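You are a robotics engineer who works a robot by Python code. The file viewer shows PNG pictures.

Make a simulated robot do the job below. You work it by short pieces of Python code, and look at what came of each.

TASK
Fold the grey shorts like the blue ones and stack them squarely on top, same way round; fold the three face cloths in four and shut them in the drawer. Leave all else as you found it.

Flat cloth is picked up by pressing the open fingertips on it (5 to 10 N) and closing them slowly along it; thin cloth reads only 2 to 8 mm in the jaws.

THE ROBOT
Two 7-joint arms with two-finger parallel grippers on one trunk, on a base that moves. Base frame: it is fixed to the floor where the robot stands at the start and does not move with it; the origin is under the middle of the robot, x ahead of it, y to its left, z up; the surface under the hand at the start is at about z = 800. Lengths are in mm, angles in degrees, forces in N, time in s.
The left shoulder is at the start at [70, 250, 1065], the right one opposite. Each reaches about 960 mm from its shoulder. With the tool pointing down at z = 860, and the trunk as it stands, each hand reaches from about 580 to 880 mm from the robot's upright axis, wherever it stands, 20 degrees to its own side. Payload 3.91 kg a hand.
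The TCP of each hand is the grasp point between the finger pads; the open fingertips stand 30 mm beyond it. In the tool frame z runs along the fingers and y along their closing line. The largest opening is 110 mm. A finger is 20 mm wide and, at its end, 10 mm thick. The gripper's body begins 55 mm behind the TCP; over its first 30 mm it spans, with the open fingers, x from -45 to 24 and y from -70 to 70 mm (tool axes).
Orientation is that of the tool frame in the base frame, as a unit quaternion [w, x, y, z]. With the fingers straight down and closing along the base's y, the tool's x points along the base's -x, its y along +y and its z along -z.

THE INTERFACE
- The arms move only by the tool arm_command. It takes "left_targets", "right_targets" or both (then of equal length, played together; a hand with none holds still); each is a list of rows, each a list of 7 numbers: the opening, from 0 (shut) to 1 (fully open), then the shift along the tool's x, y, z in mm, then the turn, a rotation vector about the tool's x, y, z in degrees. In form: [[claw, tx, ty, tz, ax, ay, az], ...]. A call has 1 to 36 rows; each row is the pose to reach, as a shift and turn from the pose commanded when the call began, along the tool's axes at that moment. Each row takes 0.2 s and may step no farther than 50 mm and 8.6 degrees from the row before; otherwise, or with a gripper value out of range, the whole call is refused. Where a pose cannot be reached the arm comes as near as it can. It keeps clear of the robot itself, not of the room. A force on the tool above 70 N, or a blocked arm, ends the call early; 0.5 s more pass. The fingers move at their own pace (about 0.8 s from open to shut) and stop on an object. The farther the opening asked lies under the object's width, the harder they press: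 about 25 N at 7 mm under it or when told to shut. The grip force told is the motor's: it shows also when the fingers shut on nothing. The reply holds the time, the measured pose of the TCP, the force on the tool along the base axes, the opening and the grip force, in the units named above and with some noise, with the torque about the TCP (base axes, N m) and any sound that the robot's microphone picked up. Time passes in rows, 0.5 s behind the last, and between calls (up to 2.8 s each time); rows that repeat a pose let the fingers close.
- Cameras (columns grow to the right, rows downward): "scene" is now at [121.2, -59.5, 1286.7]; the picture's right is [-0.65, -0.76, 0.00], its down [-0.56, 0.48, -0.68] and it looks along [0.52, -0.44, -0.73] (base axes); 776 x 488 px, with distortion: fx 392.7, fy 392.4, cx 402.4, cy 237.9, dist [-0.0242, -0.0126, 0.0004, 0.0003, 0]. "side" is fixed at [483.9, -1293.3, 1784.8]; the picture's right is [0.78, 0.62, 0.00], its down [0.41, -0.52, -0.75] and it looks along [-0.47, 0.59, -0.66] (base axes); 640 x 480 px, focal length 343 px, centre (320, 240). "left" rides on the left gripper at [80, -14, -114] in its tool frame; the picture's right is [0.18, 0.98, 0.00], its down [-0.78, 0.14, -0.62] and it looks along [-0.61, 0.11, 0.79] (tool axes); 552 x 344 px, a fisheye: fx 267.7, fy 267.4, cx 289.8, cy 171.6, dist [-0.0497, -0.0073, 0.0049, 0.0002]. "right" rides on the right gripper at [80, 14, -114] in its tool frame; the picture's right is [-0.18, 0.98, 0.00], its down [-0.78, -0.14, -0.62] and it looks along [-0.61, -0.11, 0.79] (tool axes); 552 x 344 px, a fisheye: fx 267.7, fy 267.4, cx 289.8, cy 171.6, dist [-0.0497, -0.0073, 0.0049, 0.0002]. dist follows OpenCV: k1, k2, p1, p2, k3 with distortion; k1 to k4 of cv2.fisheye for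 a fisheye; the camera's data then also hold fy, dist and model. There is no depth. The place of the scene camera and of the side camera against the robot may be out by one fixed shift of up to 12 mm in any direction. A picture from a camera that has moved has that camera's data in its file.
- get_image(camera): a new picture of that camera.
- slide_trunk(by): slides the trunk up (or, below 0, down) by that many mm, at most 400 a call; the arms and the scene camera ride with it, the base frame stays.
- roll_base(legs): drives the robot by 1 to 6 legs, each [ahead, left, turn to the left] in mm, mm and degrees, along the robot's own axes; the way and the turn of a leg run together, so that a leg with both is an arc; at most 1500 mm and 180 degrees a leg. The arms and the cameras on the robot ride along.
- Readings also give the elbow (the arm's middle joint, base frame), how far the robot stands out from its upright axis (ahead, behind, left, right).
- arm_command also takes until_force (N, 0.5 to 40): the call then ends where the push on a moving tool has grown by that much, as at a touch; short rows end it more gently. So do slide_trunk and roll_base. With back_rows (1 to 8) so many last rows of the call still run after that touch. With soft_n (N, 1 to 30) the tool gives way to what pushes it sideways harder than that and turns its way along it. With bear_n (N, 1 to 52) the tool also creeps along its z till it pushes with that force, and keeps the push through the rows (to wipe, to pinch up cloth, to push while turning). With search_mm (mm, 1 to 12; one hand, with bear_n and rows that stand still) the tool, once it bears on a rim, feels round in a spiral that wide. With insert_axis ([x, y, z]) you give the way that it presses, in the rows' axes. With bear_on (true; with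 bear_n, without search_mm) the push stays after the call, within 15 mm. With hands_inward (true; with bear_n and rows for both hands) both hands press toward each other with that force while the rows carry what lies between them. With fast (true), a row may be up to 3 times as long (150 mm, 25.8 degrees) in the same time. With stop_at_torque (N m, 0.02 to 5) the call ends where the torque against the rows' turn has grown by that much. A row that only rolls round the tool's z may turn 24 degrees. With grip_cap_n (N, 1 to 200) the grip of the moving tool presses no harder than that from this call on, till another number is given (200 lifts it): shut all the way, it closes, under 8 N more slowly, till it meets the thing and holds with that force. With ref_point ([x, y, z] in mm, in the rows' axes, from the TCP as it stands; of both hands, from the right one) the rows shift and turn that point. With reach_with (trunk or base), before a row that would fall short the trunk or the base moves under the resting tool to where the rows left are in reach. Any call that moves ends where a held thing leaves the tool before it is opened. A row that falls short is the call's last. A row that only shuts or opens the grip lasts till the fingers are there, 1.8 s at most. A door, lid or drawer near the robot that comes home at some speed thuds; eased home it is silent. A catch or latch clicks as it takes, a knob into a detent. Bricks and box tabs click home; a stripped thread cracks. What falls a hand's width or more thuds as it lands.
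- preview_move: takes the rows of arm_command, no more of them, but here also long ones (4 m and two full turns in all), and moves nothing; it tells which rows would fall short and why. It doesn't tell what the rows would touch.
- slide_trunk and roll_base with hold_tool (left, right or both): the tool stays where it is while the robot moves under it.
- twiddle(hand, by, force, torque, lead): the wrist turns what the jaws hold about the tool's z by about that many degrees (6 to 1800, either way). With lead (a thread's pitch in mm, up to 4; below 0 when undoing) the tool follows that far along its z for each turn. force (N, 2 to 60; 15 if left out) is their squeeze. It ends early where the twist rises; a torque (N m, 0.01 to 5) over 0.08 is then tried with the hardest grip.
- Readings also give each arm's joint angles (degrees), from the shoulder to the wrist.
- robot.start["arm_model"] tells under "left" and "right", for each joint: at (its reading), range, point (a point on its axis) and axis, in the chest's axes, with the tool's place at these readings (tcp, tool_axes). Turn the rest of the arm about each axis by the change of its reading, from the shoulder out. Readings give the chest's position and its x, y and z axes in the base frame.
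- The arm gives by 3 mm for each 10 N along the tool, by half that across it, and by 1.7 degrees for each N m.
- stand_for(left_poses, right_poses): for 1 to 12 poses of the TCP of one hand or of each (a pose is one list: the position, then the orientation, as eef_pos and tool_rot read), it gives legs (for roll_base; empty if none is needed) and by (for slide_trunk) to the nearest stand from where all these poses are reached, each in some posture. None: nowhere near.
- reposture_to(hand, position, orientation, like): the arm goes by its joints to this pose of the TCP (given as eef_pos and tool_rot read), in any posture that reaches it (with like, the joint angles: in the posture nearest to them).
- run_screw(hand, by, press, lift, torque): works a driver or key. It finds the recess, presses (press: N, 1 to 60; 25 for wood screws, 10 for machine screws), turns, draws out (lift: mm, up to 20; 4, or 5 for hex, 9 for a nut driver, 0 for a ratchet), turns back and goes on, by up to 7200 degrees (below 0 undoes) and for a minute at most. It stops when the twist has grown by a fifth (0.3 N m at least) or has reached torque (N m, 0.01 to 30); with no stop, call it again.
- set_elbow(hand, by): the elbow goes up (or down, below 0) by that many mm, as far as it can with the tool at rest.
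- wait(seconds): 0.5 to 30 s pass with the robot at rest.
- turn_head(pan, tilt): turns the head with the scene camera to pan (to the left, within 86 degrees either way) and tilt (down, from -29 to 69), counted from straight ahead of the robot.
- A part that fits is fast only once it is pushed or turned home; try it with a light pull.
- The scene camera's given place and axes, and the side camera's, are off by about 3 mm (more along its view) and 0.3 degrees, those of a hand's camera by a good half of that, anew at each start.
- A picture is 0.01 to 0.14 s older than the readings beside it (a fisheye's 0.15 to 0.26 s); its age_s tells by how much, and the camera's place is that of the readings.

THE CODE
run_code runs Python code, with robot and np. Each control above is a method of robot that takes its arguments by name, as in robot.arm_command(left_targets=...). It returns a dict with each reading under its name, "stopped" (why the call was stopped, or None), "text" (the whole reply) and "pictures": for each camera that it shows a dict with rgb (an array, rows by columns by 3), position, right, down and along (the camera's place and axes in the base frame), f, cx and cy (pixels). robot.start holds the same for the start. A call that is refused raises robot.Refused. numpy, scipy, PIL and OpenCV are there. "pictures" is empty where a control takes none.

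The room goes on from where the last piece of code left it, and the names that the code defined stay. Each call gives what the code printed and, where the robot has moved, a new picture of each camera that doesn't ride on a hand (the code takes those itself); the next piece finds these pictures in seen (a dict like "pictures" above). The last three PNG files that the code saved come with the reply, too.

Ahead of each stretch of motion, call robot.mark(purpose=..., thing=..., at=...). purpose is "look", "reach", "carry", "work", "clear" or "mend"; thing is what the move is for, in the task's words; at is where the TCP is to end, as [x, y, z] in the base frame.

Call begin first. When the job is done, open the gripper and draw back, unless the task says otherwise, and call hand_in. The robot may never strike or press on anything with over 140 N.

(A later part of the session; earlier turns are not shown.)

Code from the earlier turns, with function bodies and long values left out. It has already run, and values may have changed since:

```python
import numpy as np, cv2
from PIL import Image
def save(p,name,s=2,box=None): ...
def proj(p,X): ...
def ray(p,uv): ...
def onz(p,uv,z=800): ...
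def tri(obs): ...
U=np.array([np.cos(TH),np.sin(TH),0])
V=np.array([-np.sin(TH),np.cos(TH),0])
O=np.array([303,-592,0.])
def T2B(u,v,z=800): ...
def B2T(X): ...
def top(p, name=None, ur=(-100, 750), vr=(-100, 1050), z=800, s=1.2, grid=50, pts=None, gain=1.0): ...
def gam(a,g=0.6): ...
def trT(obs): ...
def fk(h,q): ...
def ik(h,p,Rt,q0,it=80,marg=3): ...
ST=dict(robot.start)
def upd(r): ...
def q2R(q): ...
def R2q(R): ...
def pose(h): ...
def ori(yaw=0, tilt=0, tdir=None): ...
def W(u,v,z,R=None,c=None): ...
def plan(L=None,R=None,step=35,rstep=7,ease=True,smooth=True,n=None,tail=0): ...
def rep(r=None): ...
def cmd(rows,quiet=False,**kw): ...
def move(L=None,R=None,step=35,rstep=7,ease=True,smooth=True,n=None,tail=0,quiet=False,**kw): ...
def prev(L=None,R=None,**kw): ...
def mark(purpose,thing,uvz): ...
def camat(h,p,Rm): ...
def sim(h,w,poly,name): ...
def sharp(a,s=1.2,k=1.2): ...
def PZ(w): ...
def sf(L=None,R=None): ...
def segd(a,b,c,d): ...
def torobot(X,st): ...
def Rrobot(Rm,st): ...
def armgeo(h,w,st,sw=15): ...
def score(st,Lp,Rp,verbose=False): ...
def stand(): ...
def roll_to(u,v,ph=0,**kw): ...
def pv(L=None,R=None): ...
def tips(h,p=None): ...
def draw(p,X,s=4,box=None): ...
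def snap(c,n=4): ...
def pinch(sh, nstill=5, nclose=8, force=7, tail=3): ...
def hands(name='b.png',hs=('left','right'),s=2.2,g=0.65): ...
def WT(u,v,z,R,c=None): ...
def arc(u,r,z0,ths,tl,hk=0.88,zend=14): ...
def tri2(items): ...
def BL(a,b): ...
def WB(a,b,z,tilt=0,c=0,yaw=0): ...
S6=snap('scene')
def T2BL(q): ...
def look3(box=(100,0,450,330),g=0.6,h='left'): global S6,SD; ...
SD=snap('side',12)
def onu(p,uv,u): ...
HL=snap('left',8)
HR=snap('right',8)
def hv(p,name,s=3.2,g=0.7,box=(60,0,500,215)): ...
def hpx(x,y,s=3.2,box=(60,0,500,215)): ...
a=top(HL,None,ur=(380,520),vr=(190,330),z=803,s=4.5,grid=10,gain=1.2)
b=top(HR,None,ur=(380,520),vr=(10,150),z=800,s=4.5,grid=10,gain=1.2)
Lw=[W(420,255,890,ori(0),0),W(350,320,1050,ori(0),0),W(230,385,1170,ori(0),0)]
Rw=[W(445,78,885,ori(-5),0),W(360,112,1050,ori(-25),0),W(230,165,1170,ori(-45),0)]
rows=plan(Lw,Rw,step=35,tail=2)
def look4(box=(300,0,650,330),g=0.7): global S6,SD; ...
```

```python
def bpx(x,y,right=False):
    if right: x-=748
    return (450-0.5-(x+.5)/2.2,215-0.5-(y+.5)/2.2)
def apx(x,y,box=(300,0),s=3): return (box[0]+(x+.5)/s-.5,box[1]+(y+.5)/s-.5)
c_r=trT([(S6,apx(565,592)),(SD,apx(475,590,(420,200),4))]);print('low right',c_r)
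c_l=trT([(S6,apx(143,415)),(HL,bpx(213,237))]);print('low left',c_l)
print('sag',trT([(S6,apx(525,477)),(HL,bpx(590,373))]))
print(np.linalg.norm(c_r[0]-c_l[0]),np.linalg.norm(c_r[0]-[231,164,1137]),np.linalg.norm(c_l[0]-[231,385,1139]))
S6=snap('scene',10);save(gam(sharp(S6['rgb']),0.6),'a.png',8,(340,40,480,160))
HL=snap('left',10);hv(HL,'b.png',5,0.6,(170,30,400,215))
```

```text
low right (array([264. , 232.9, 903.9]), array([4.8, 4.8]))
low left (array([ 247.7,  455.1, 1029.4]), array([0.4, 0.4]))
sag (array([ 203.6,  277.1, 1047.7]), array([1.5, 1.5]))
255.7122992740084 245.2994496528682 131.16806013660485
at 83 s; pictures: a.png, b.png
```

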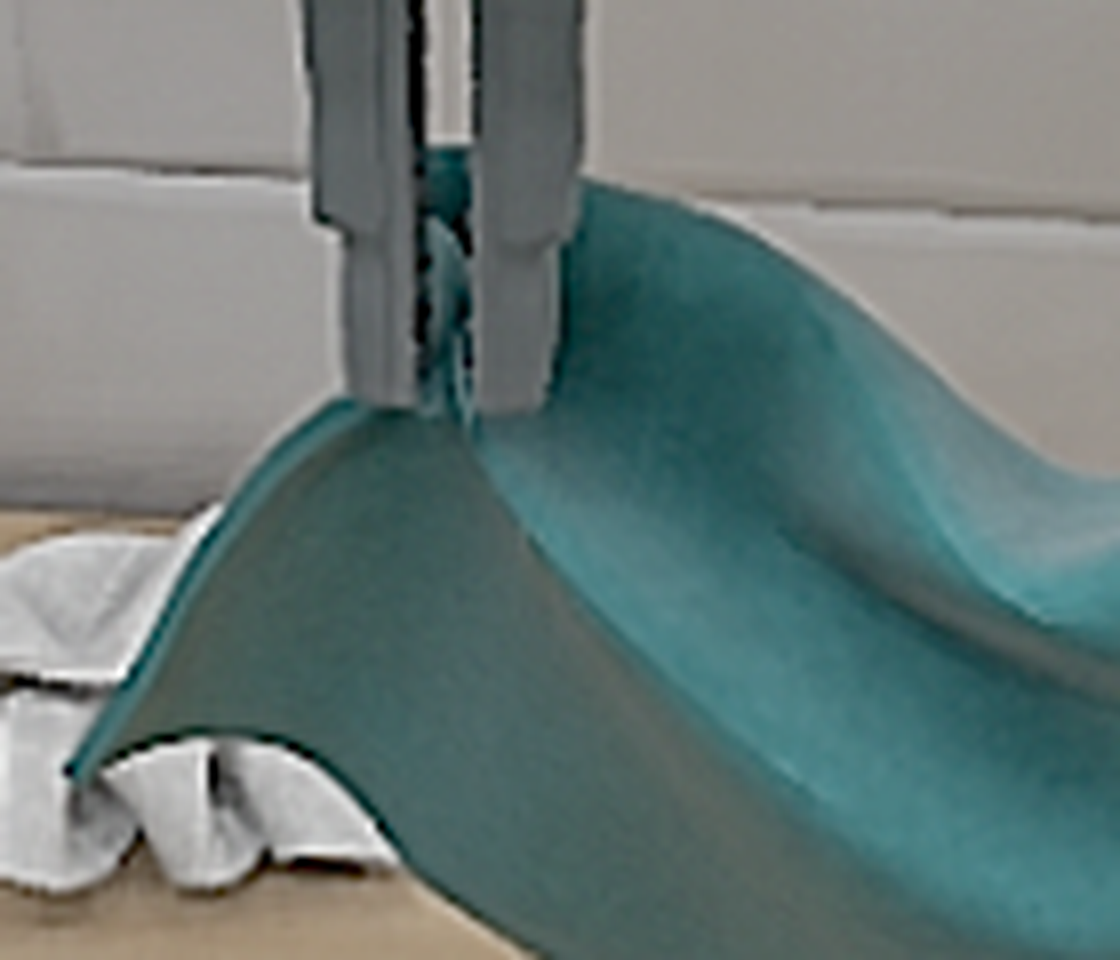

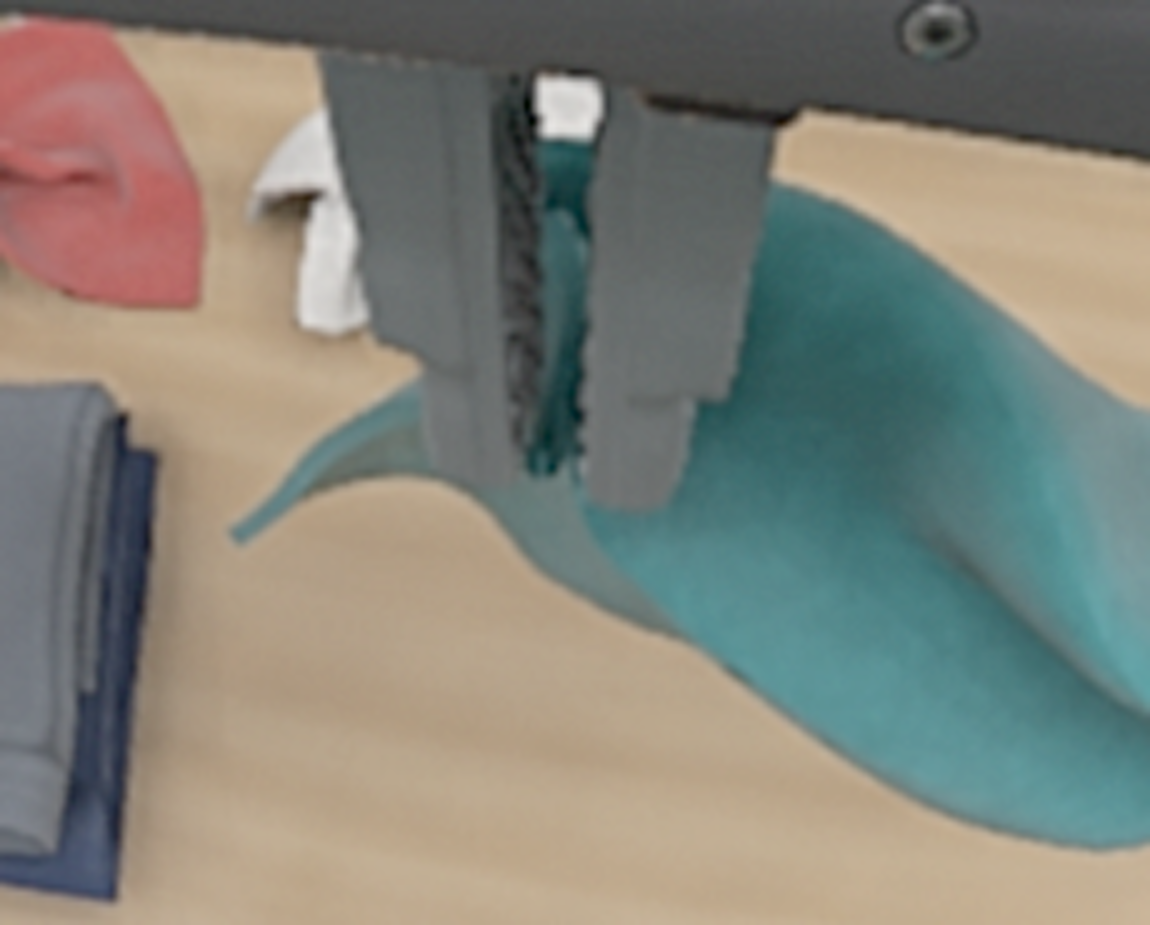

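```python
mark('mend','teal face cloth',(310,405,850))
Lw=[W(130,400,1125,ori(0),0),W(60,405,1075,ori(0),0),W(130,405,985,ori(0),0),W(230,405,900,ori(0),0),W(310,405,852,ori(0),0)]
Rw=[W(130,145,1125,ori(-40),0),W(60,135,1075,ori(-30),0),W(135,135,995,ori(-20),0),W(250,135,910,ori(-10),0),W(350,135,850,ori(0),0)]
rows=plan(Lw,Rw,step=30,tail=1);print(robot.preview_move(**rows)['text'])
```

```text
every row is in reach
at 83 s; pictures: scene, side
```

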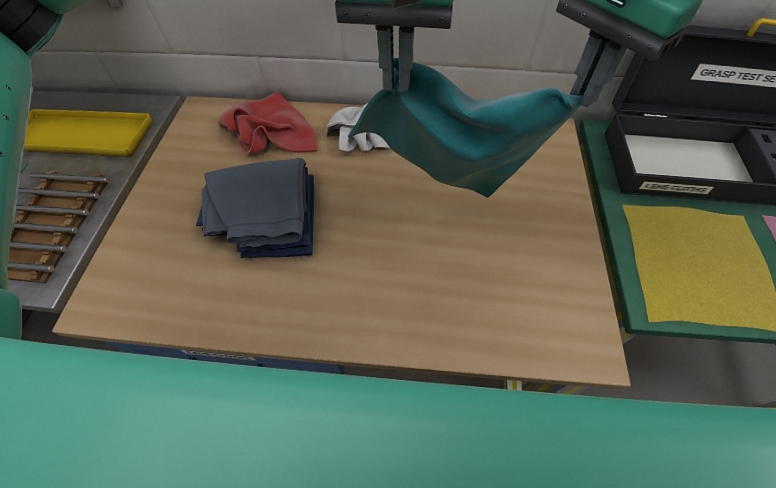

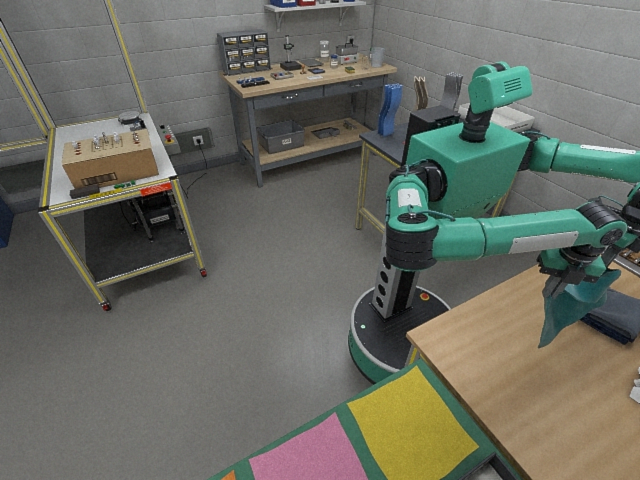

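```python
move([W(140,392,1135,ori(0),0),W(70,395,1095,ori(0),0)],[W(140,140,1135,ori(-40),0),W(70,125,1095,ori(-35),0)],step=30,tail=2)
look4((300,50,680,380))
```

```text
t=85.1 stopped=None
 left uvz [  69.6  394.8 1094.8] w 7.1 gf 10.3 F(uvz) [-1.1 -1.9  0.7] q [ 95  28 -83 132 100 -94 104]
 right uvz [  69.7  123.8 1094.8] w 4.2 gf 24.5 F(uvz) [ 0.6  1.8 -0.5] q [110  57 -97 141 -76  88 -62] 
 left joints allow a turn about the tool's z of: [270.0, -70.0] | right joints allow a turn about the tool's z of: [240.0, -110.0]
at 87 s; pictures: scene, side, a.png, c.png, b.png
```

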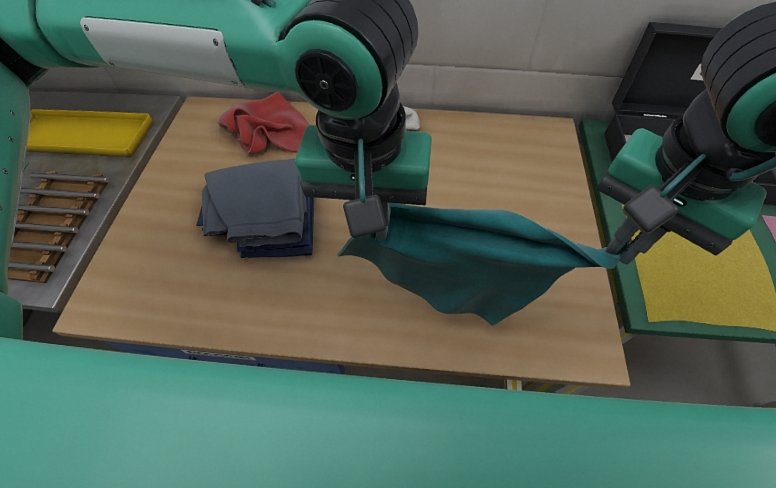

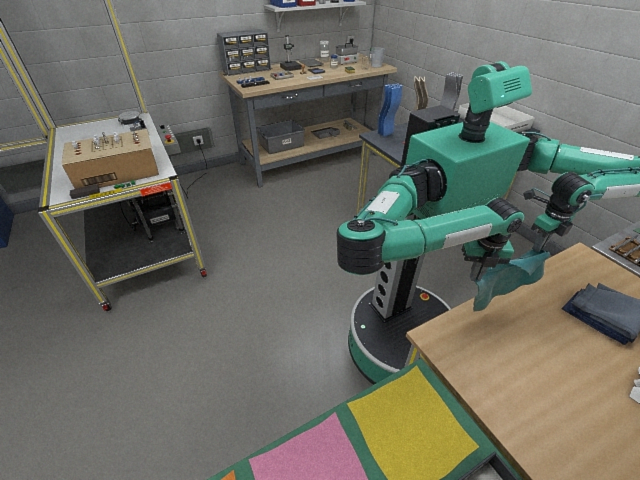

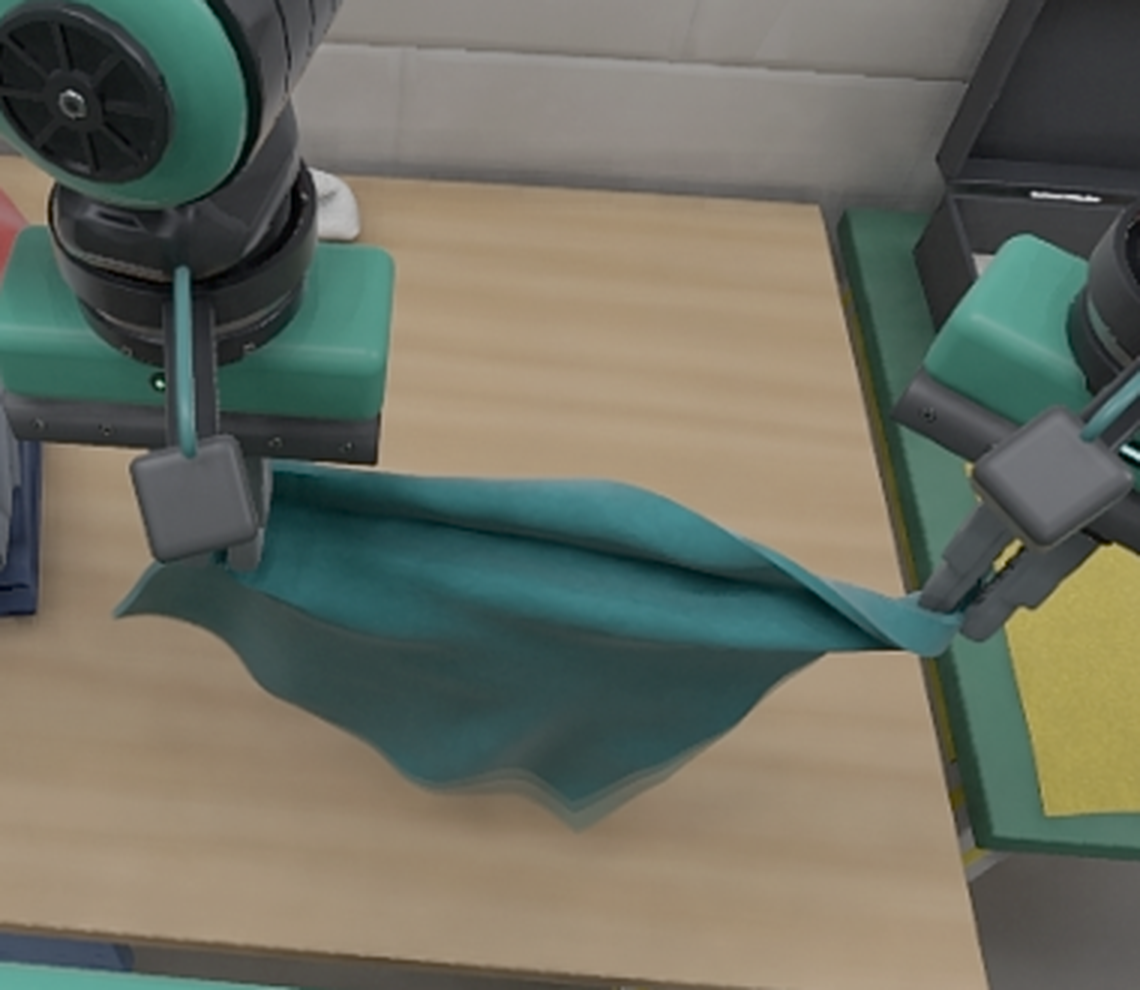

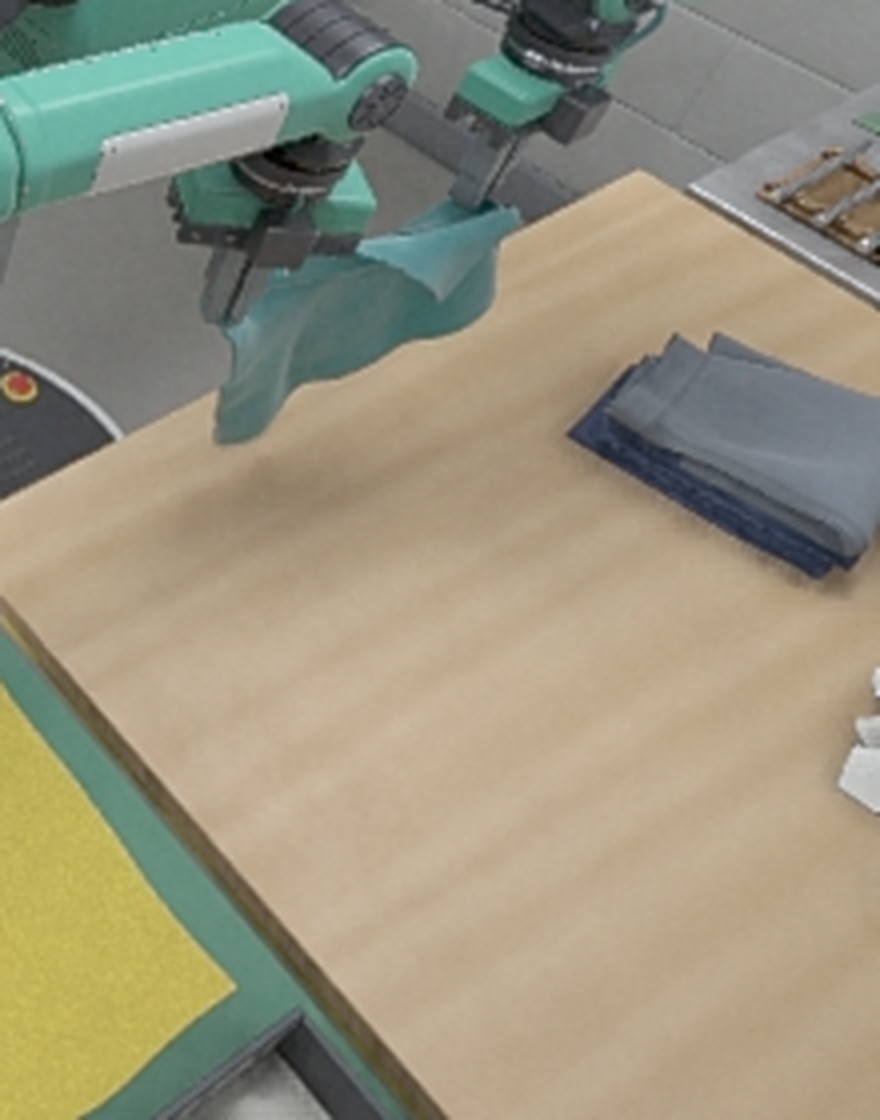

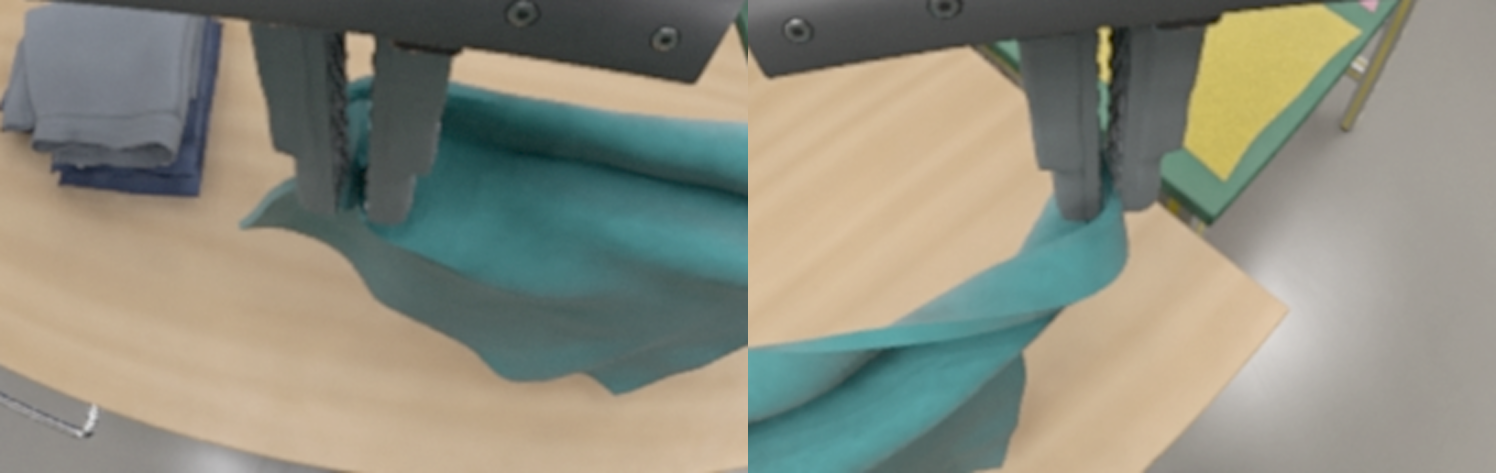

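```python
Lw=[W(55,395,1000,ori(0),0),W(110,395,925,ori(0),0),W(190,398,872,ori(0),0),W(255,400,848,ori(0),0)]
Rw=[W(62,132,1010,ori(-30),0),W(150,138,945,ori(-25),0),W(260,150,885,ori(-20),0),W(350,163,848,ori(-20),0)]
move(Lw,Rw,step=30,quiet=True)
Lw=[W(255,400,850,ori(0),0.3),W(245,405,890,ori(0),0.33),W(170,425,925,ori(0),0.33)]
Rw=[W(350,163,850,ori(-20),0.3),W(335,160,890,ori(-15),0.33),W(170,140,925,ori(0),0.33)]
move(Lw,Rw,step=25)
S6=snap('scene');top(S6,'t1.png',ur=(-20,450),vr=(0,560),z=802,s=2,grid=20,gain=1.3)
HL=snap('left');HR=snap('right');hv(HL,'a.png',2.5);hv(HR,'b.png',2.5)
```

```text
t=93.5 stopped=None
 left uvz [169.8 424.5 924. ] w 36.1 gf 0.2 F(uvz) [-0.8 -0.1  0.8] q [ 82  33 -98 118  78 -82  86]
 right uvz [169.5 138.4 925.2] w 36.1 gf 0.1 F(uvz) [ 0.4 -0.2 -0.3] q [  92   48 -110  123  -99   74 -105] 
 left joints allow a turn about the tool's z of: [260.0, -90.0] | right joints allow a turn about the tool's z of: [280.0, -60.0]
at 93 s; pictures: scene, side, t1.png, a.png, b.png
```

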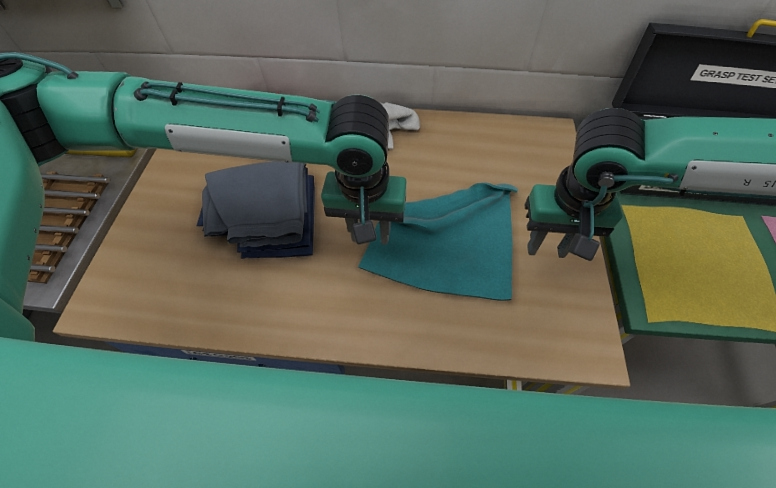

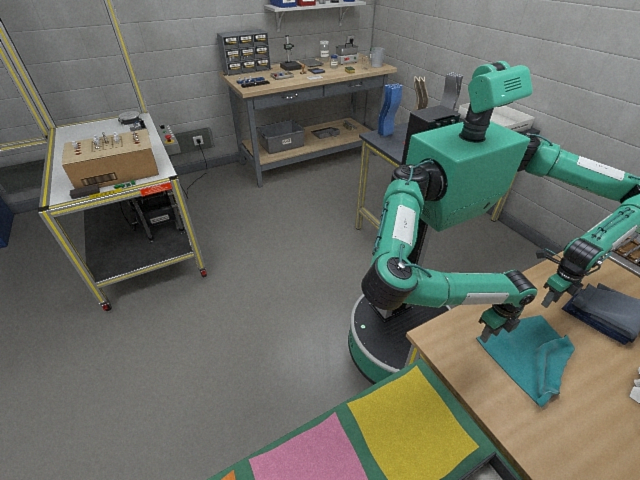

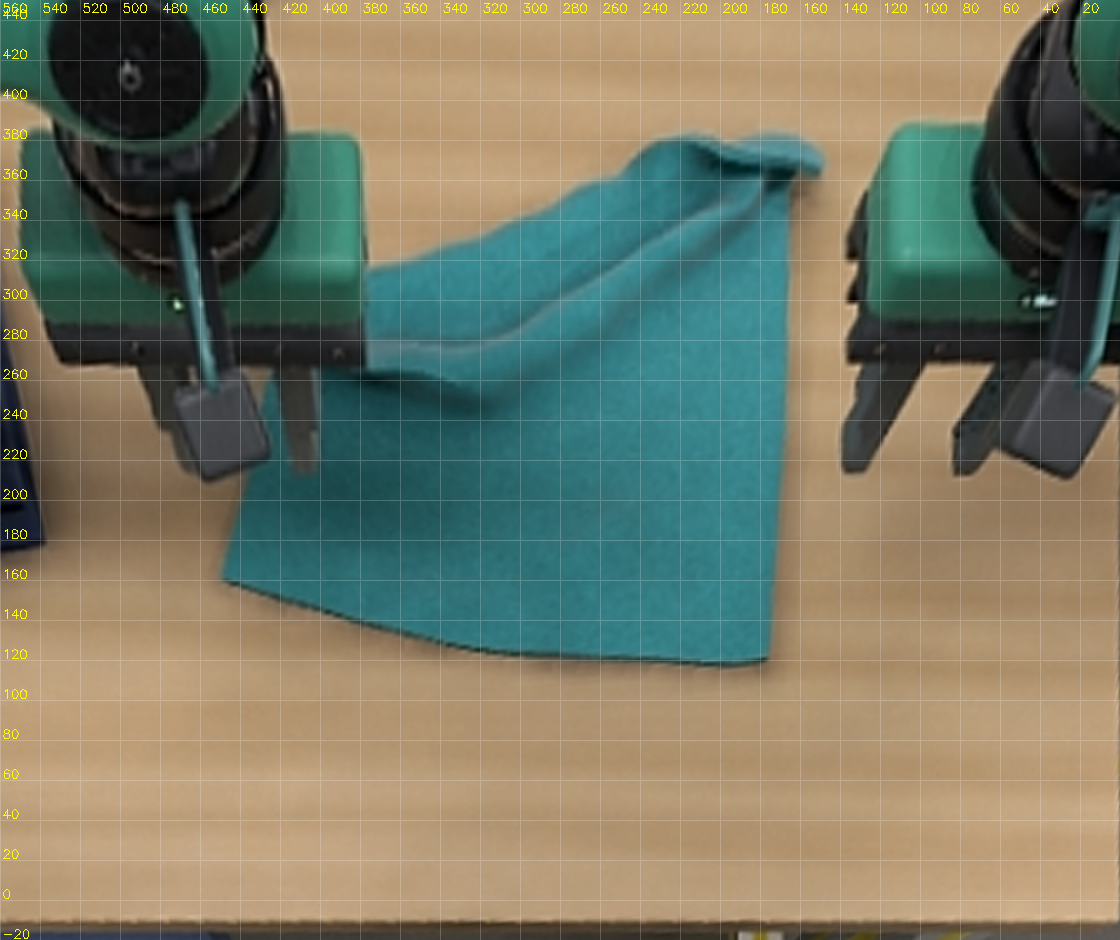

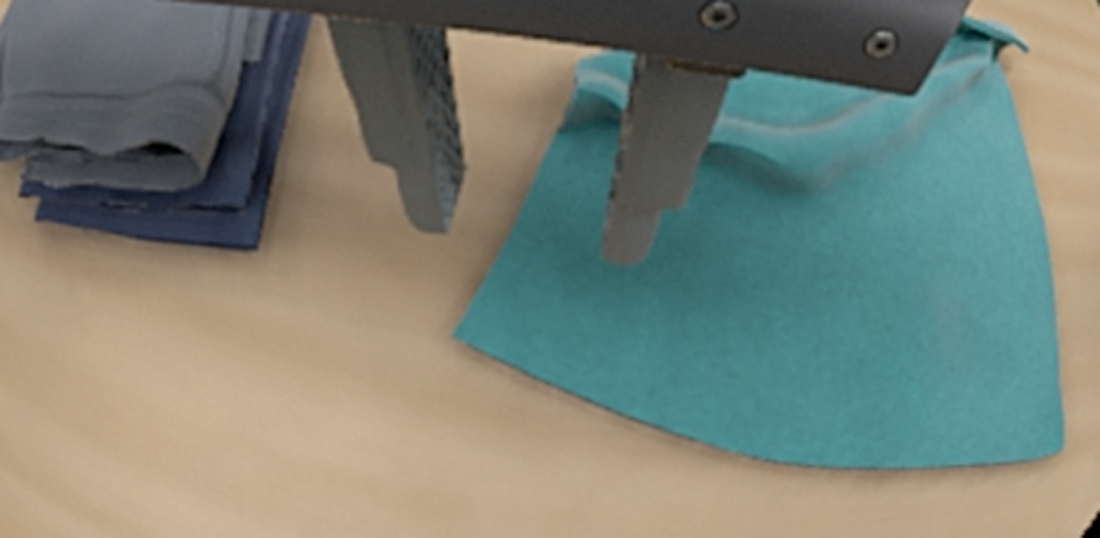

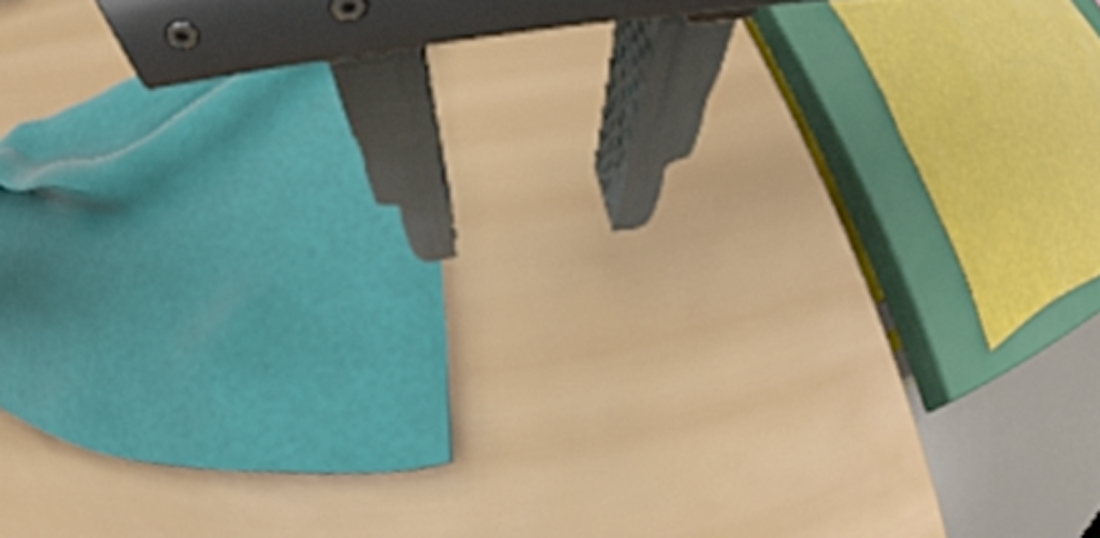

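```python
LLc=B2T(onz(HL,hpx(455,335,2.5),803))[0][:2]+[0,2.5];LRc=B2T(onz(HR,hpx(452,461,2.5),799))[0][:2]+[0,1]
print(LLc,LRc)
def dirs(yaw):
    a=np.radians(yaw);return np.array([np.cos(a),np.sin(a)]),np.array([-np.sin(a),np.cos(a)])  # forward, left
def uv2b(d): return d[0]*U+d[1]*V
fL,lL=dirs(-12);fR,lR=dirs(-2)
pL=LLc-lL*19+fL*12;pR=LRc+lR*18+fR*12
c5=34/110
mark('reach','teal face cloth',(*pL,832))
move([W(*pL,868,ori(-12),c5),W(*pL,837)],[W(*pR,866,ori(-2),c5),W(*pR,833)],step=22,quiet=True)
pinch({'left':uv2b(-lL*14),'right':uv2b(lR*14)},nstill=5,nclose=7)
hands()
```

```text
[161.23694915 450.11044035] [121.68552073 173.91603309]
t=98.6 stopped=None
 left uvz [166.3 416.2 833.5] w 0.0 gf 19.6 F(uvz) [-0.2  2.3  7.6] q [  75   30 -104  112   69  -76   74]
 right uvz [135.3 205.1 829. ] w 4.8 gf 2.7 F(uvz) [-0.7 -2.1  6.9] q [  81   36 -114  119 -112   69  -89] 
 left joints allow a turn about the tool's z of: [250.0, -130.0] | right joints allow a turn about the tool's z of: [290.0, -90.0]
at 99 s; pictures: scene, side, b.png
```

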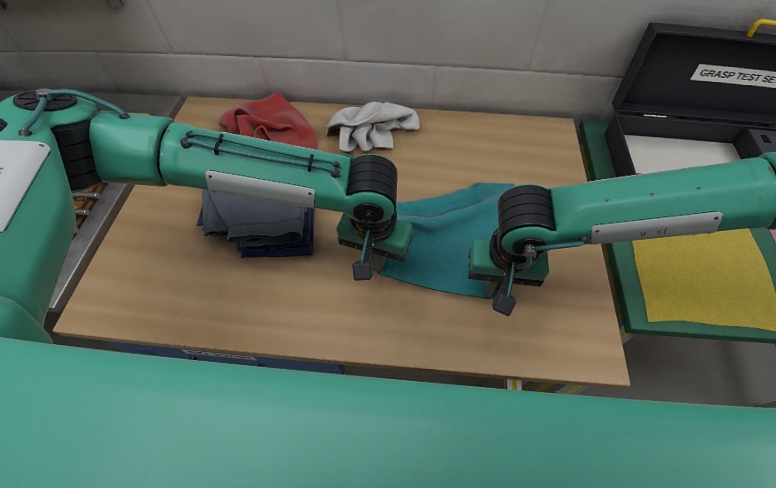

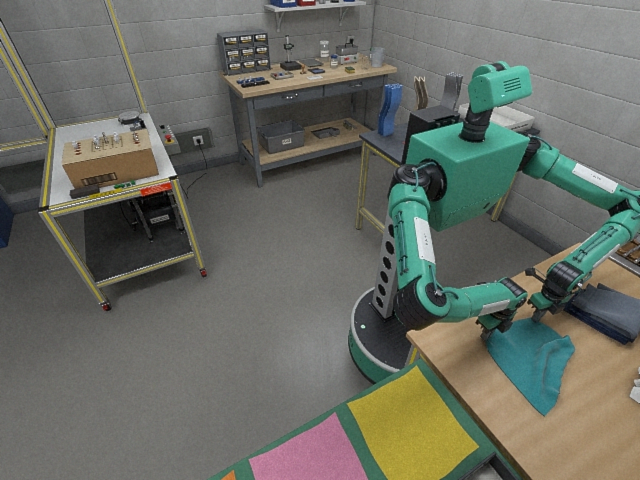

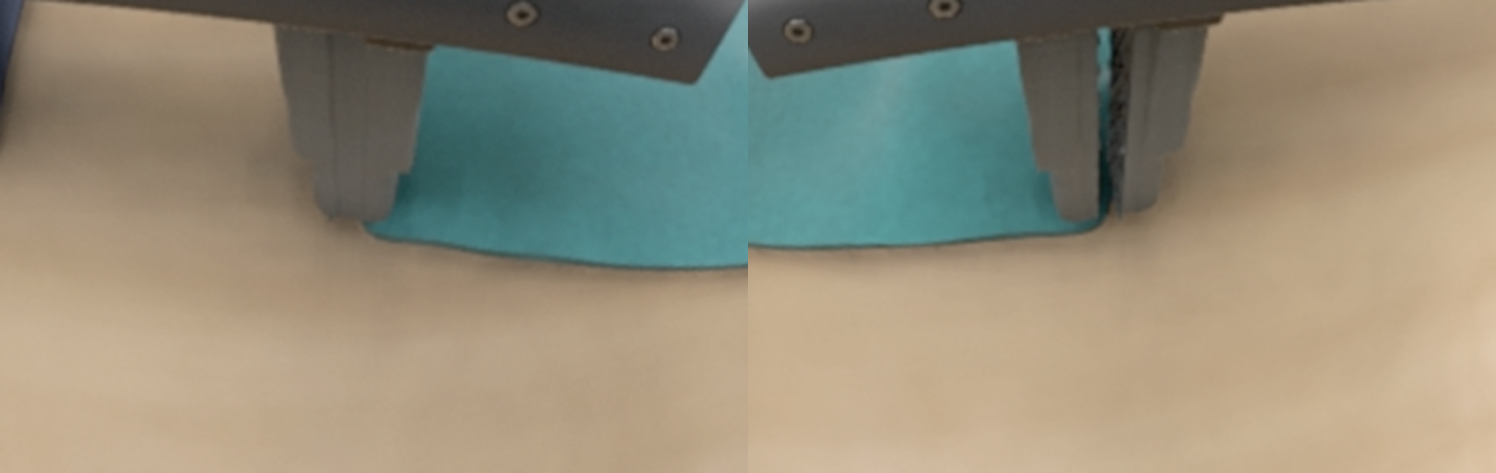

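```python
HL=snap('left',10);hv(HL,'b.png',5,0.55,(140,40,380,215))
S6=snap('scene',8);top(S6,'t1.png',ur=(60,420),vr=(120,520),z=802,s=2.5,grid=20,gain=1.4)
print(np.round(B2T(pose('left')[1][:,1]+O),3),np.round(B2T(pose('right')[1][:,1]+O),3),ST['left_moment'],ST['right_moment'])
```

```text
[0.205 0.979 0.004] [ 0.031  1.    -0.007] [0.01, -0.06, -0.06] [-0.04, 0.0, 0.0]
at 99 s; pictures: b.png, t1.png
```

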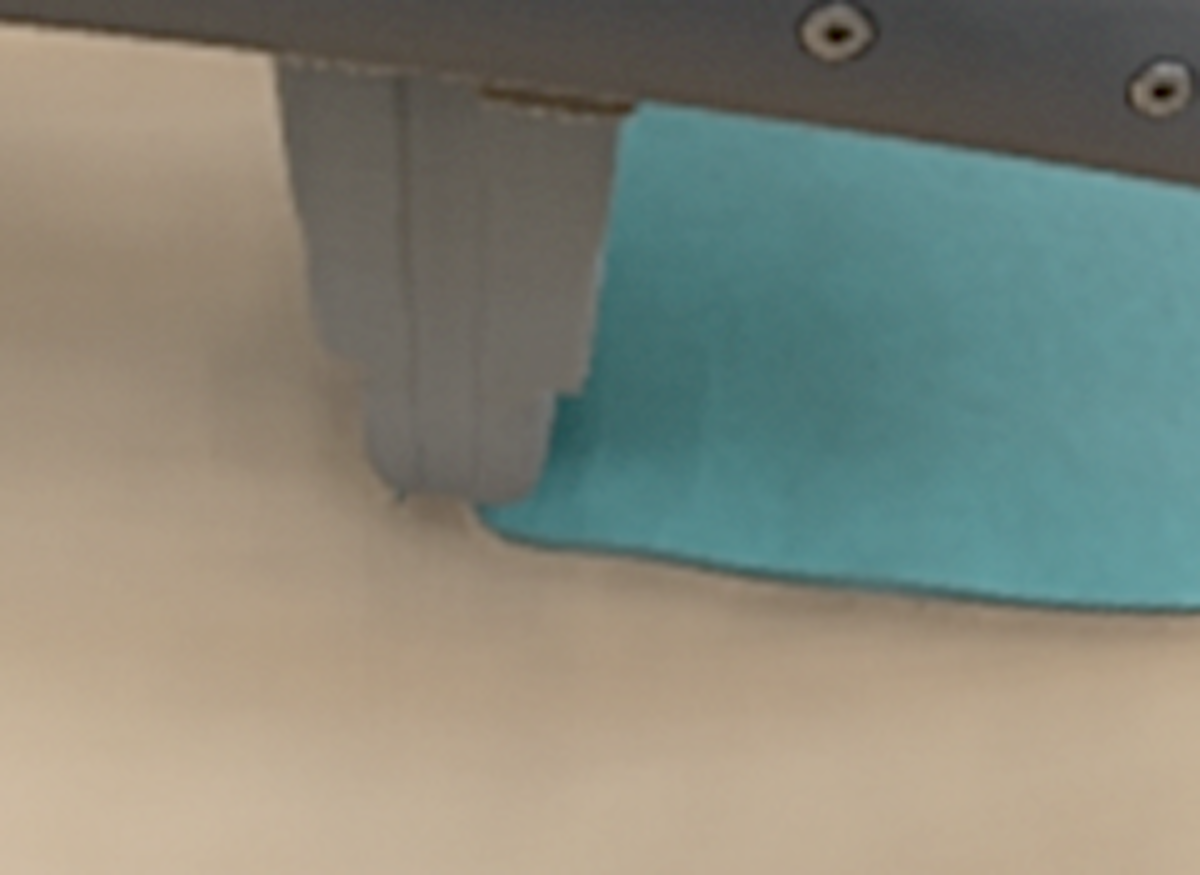

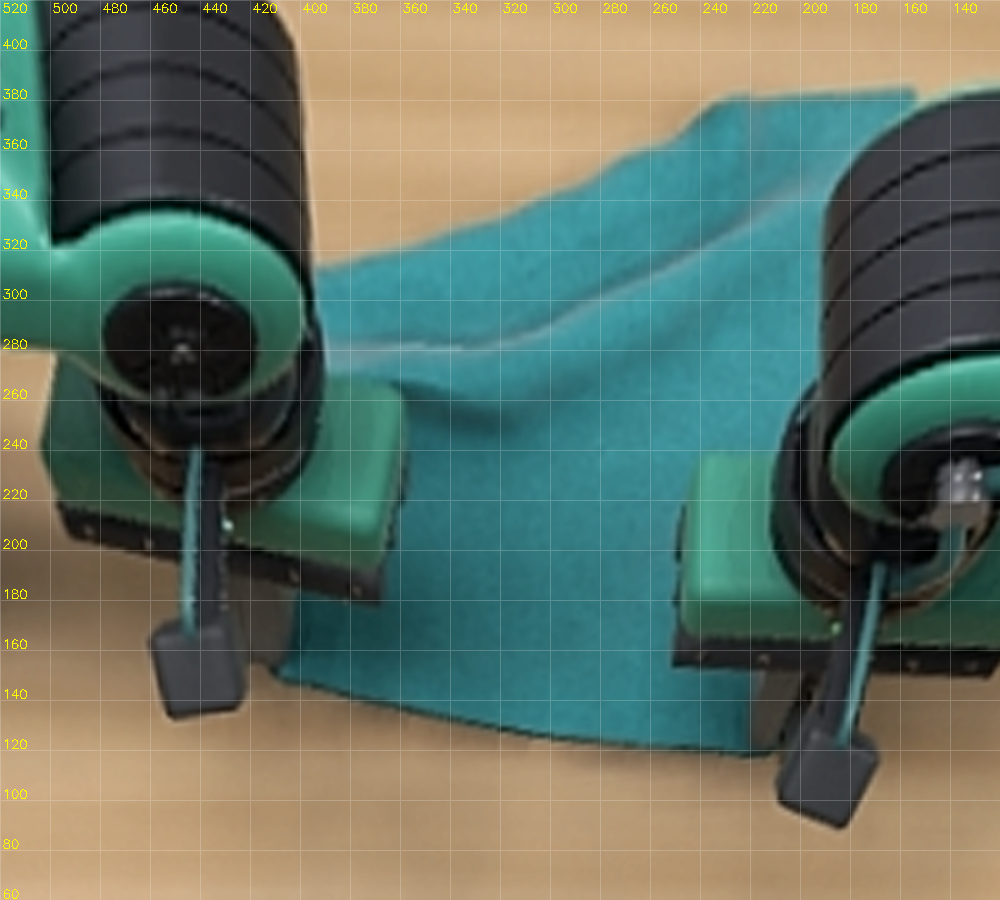

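```python
mark('work','teal face cloth',(170,410,890))
move([W(172,413,890,ori(-8),0)],[W(150,201,886,ori(-2),0)],step=15,tail=1)
hands()
```

```text
t=100.2 stopped=None
 left uvz [171.6 412.9 888.1] w 0.0 gf 18.9 F(uvz) [-0.1 -0.3  0.4] q [  78   31 -100  115   74  -80   78]
 right uvz [150.6 201.  883.1] w 2.5 gf 24.8 F(uvz) [ 0.   0.  -0.3] q [  86   39 -110  121 -105   72  -93] 
 left joints allow a turn about the tool's z of: [250.0, -100.0] | right joints allow a turn about the tool's z of: [270.0, -80.0]
at 100 s; pictures: scene, side, b.png
```

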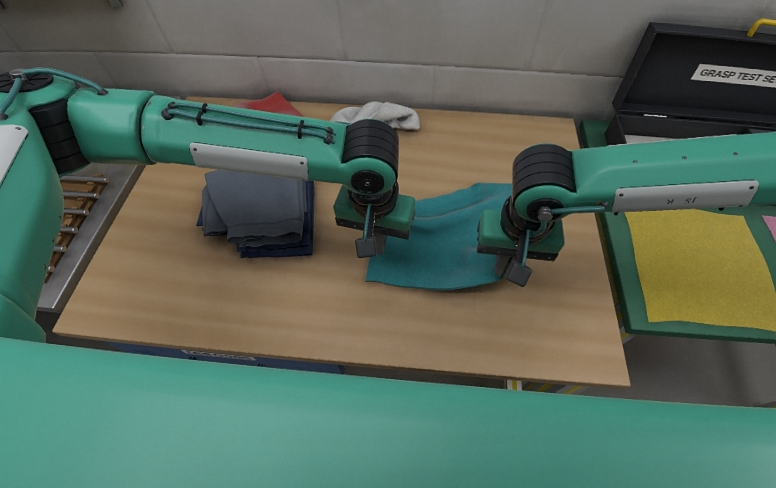

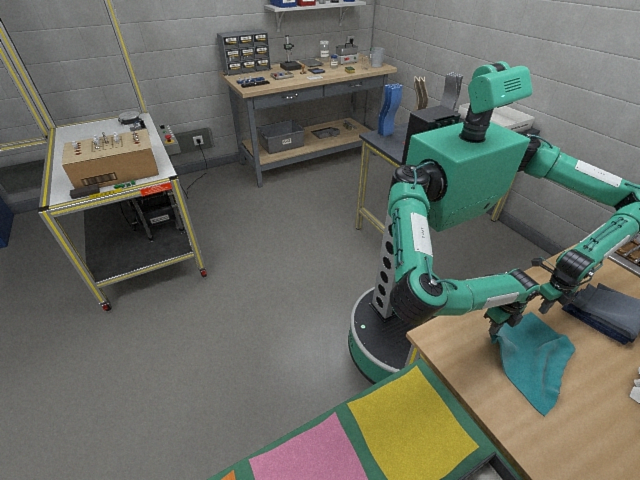

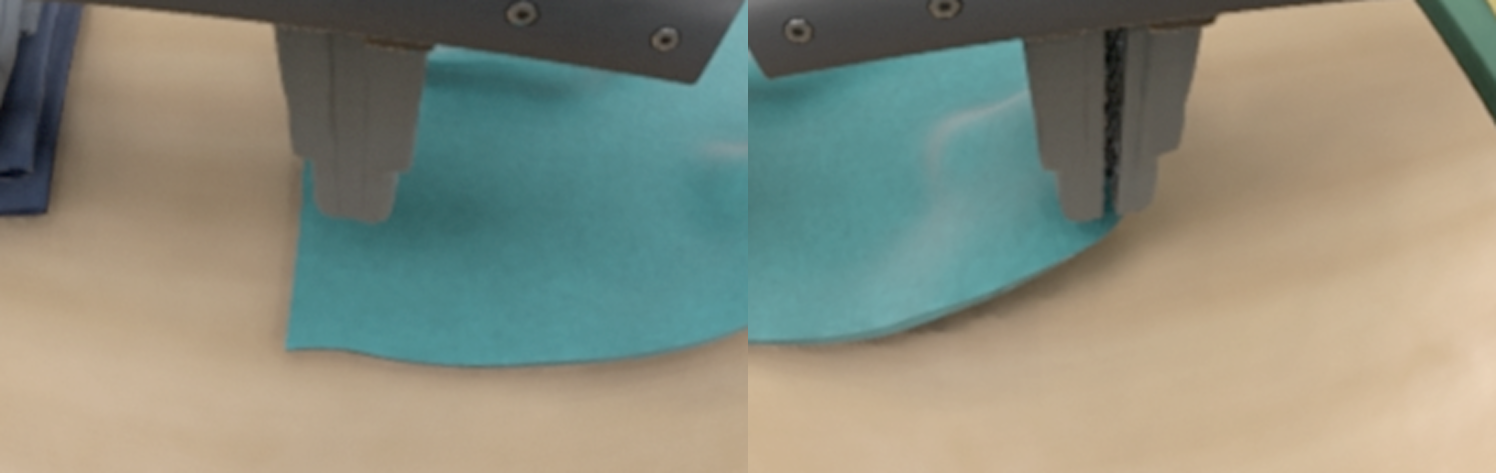

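```python
HL=snap('left');top(HL,'t1.png',ur=(90,250),vr=(330,490),z=803,s=4.5,grid=10)
LLc=B2T(onz(HL,bpx(287,350),803))[0][:2]+[0,2.5];e2=B2T(onz(HL,bpx(302,170),803))[0][:2]+[0,2.5]
print(LLc,e2,np.degrees(np.arctan2(*(e2-LLc)[::-1])))
yw=np.degrees(np.arctan2(*(e2-LLc)[::-1]));fL,lL=dirs(yw)
pL=LLc-lL*26+fL*19
mark('mend','teal face cloth',(*pL,832))
move([W(*pL,862,ori(yw),44/110),W(*pL,837)],None,step=18,quiet=True)
pinch({'left':uv2b(-lL*18)},nstill=4,nclose=8)
hands()
```

```text
[133.66832201 434.54699895] [206.15615955 434.94621548] 0.3155452227589922
t=104.9 stopped=None
 left uvz [153.2 390.5 834.1] w 4.8 gf 24.5 F(uvz) [-0.4  1.4  5.7] q [  73   27 -102  112   68  -78   89]
 right uvz [150.3 201.1 882.8] w 2.5 gf 25.2 F(uvz) [ 0.1  0.1 -0.2] q [  86   39 -110  121 -105   72  -93] 
 left joints allow a turn about the tool's z of: [270.0, -110.0]
at 105 s; pictures: scene, side, t1.png, b.png
```

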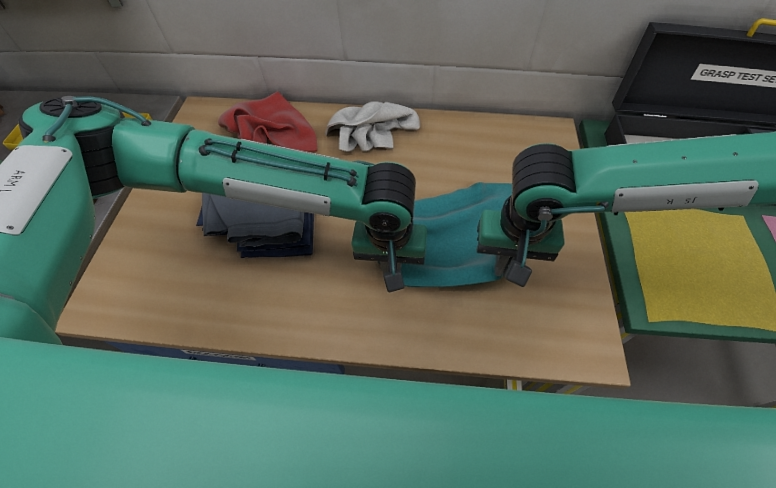

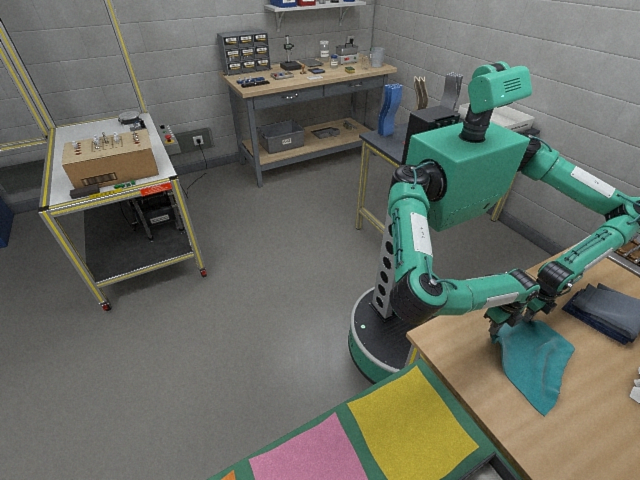

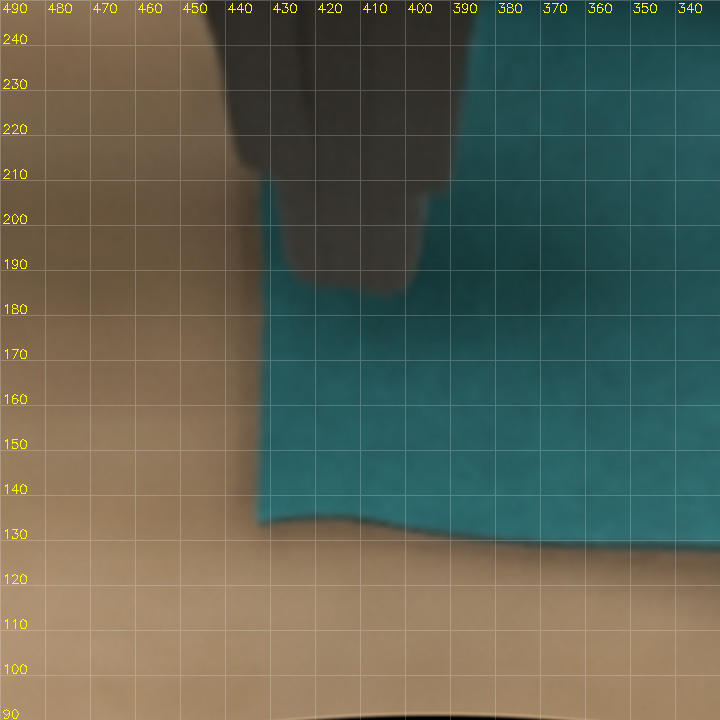

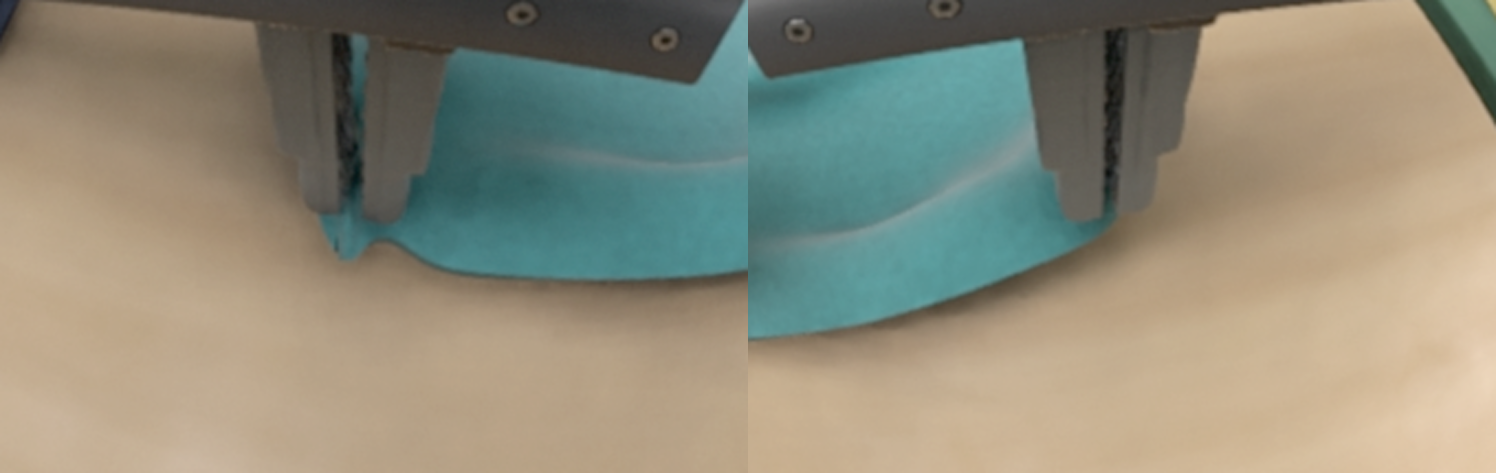

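```python
mark('work','teal face cloth',(60,385,1125))
move([W(160,392,900,ori(0),0),W(175,390,1020,ori(0),0),W(140,386,1125,ori(0),0),W(60,385,1125)],
     [W(160,192,905,ori(0),0),W(175,186,1018,ori(0),0),W(140,181,1121,ori(0),0),W(60,180,1121)],step=30,tail=2)
look4((300,50,680,380))
```

```text
t=107.0 stopped=stopped in row 9 (right hand): the held thing left the tool; the commanded pose is now the measured one
 left uvz [175.3 391.6 999.2] w 4.8 gf 25.0 F(uvz) [-0.4  0.1  0.8] q [ 86  29 -91 117  86 -89  88]
 right uvz [175.5 186.7 998.6] w 0.0 gf 19.6 F(uvz) [-0.1  0.3  0.2] q [  97   42 -103  123  -90   80 -100] 
 left joints allow a turn about the tool's z of: [260.0, -80.0] | right joints allow a turn about the tool's z of: [270.0, -70.0] | stopped in row 9 (right hand): the held thing left the tool; the commanded pose is now the measured one
at 108 s; pictures: scene, side, a.png, c.png, b.png
```

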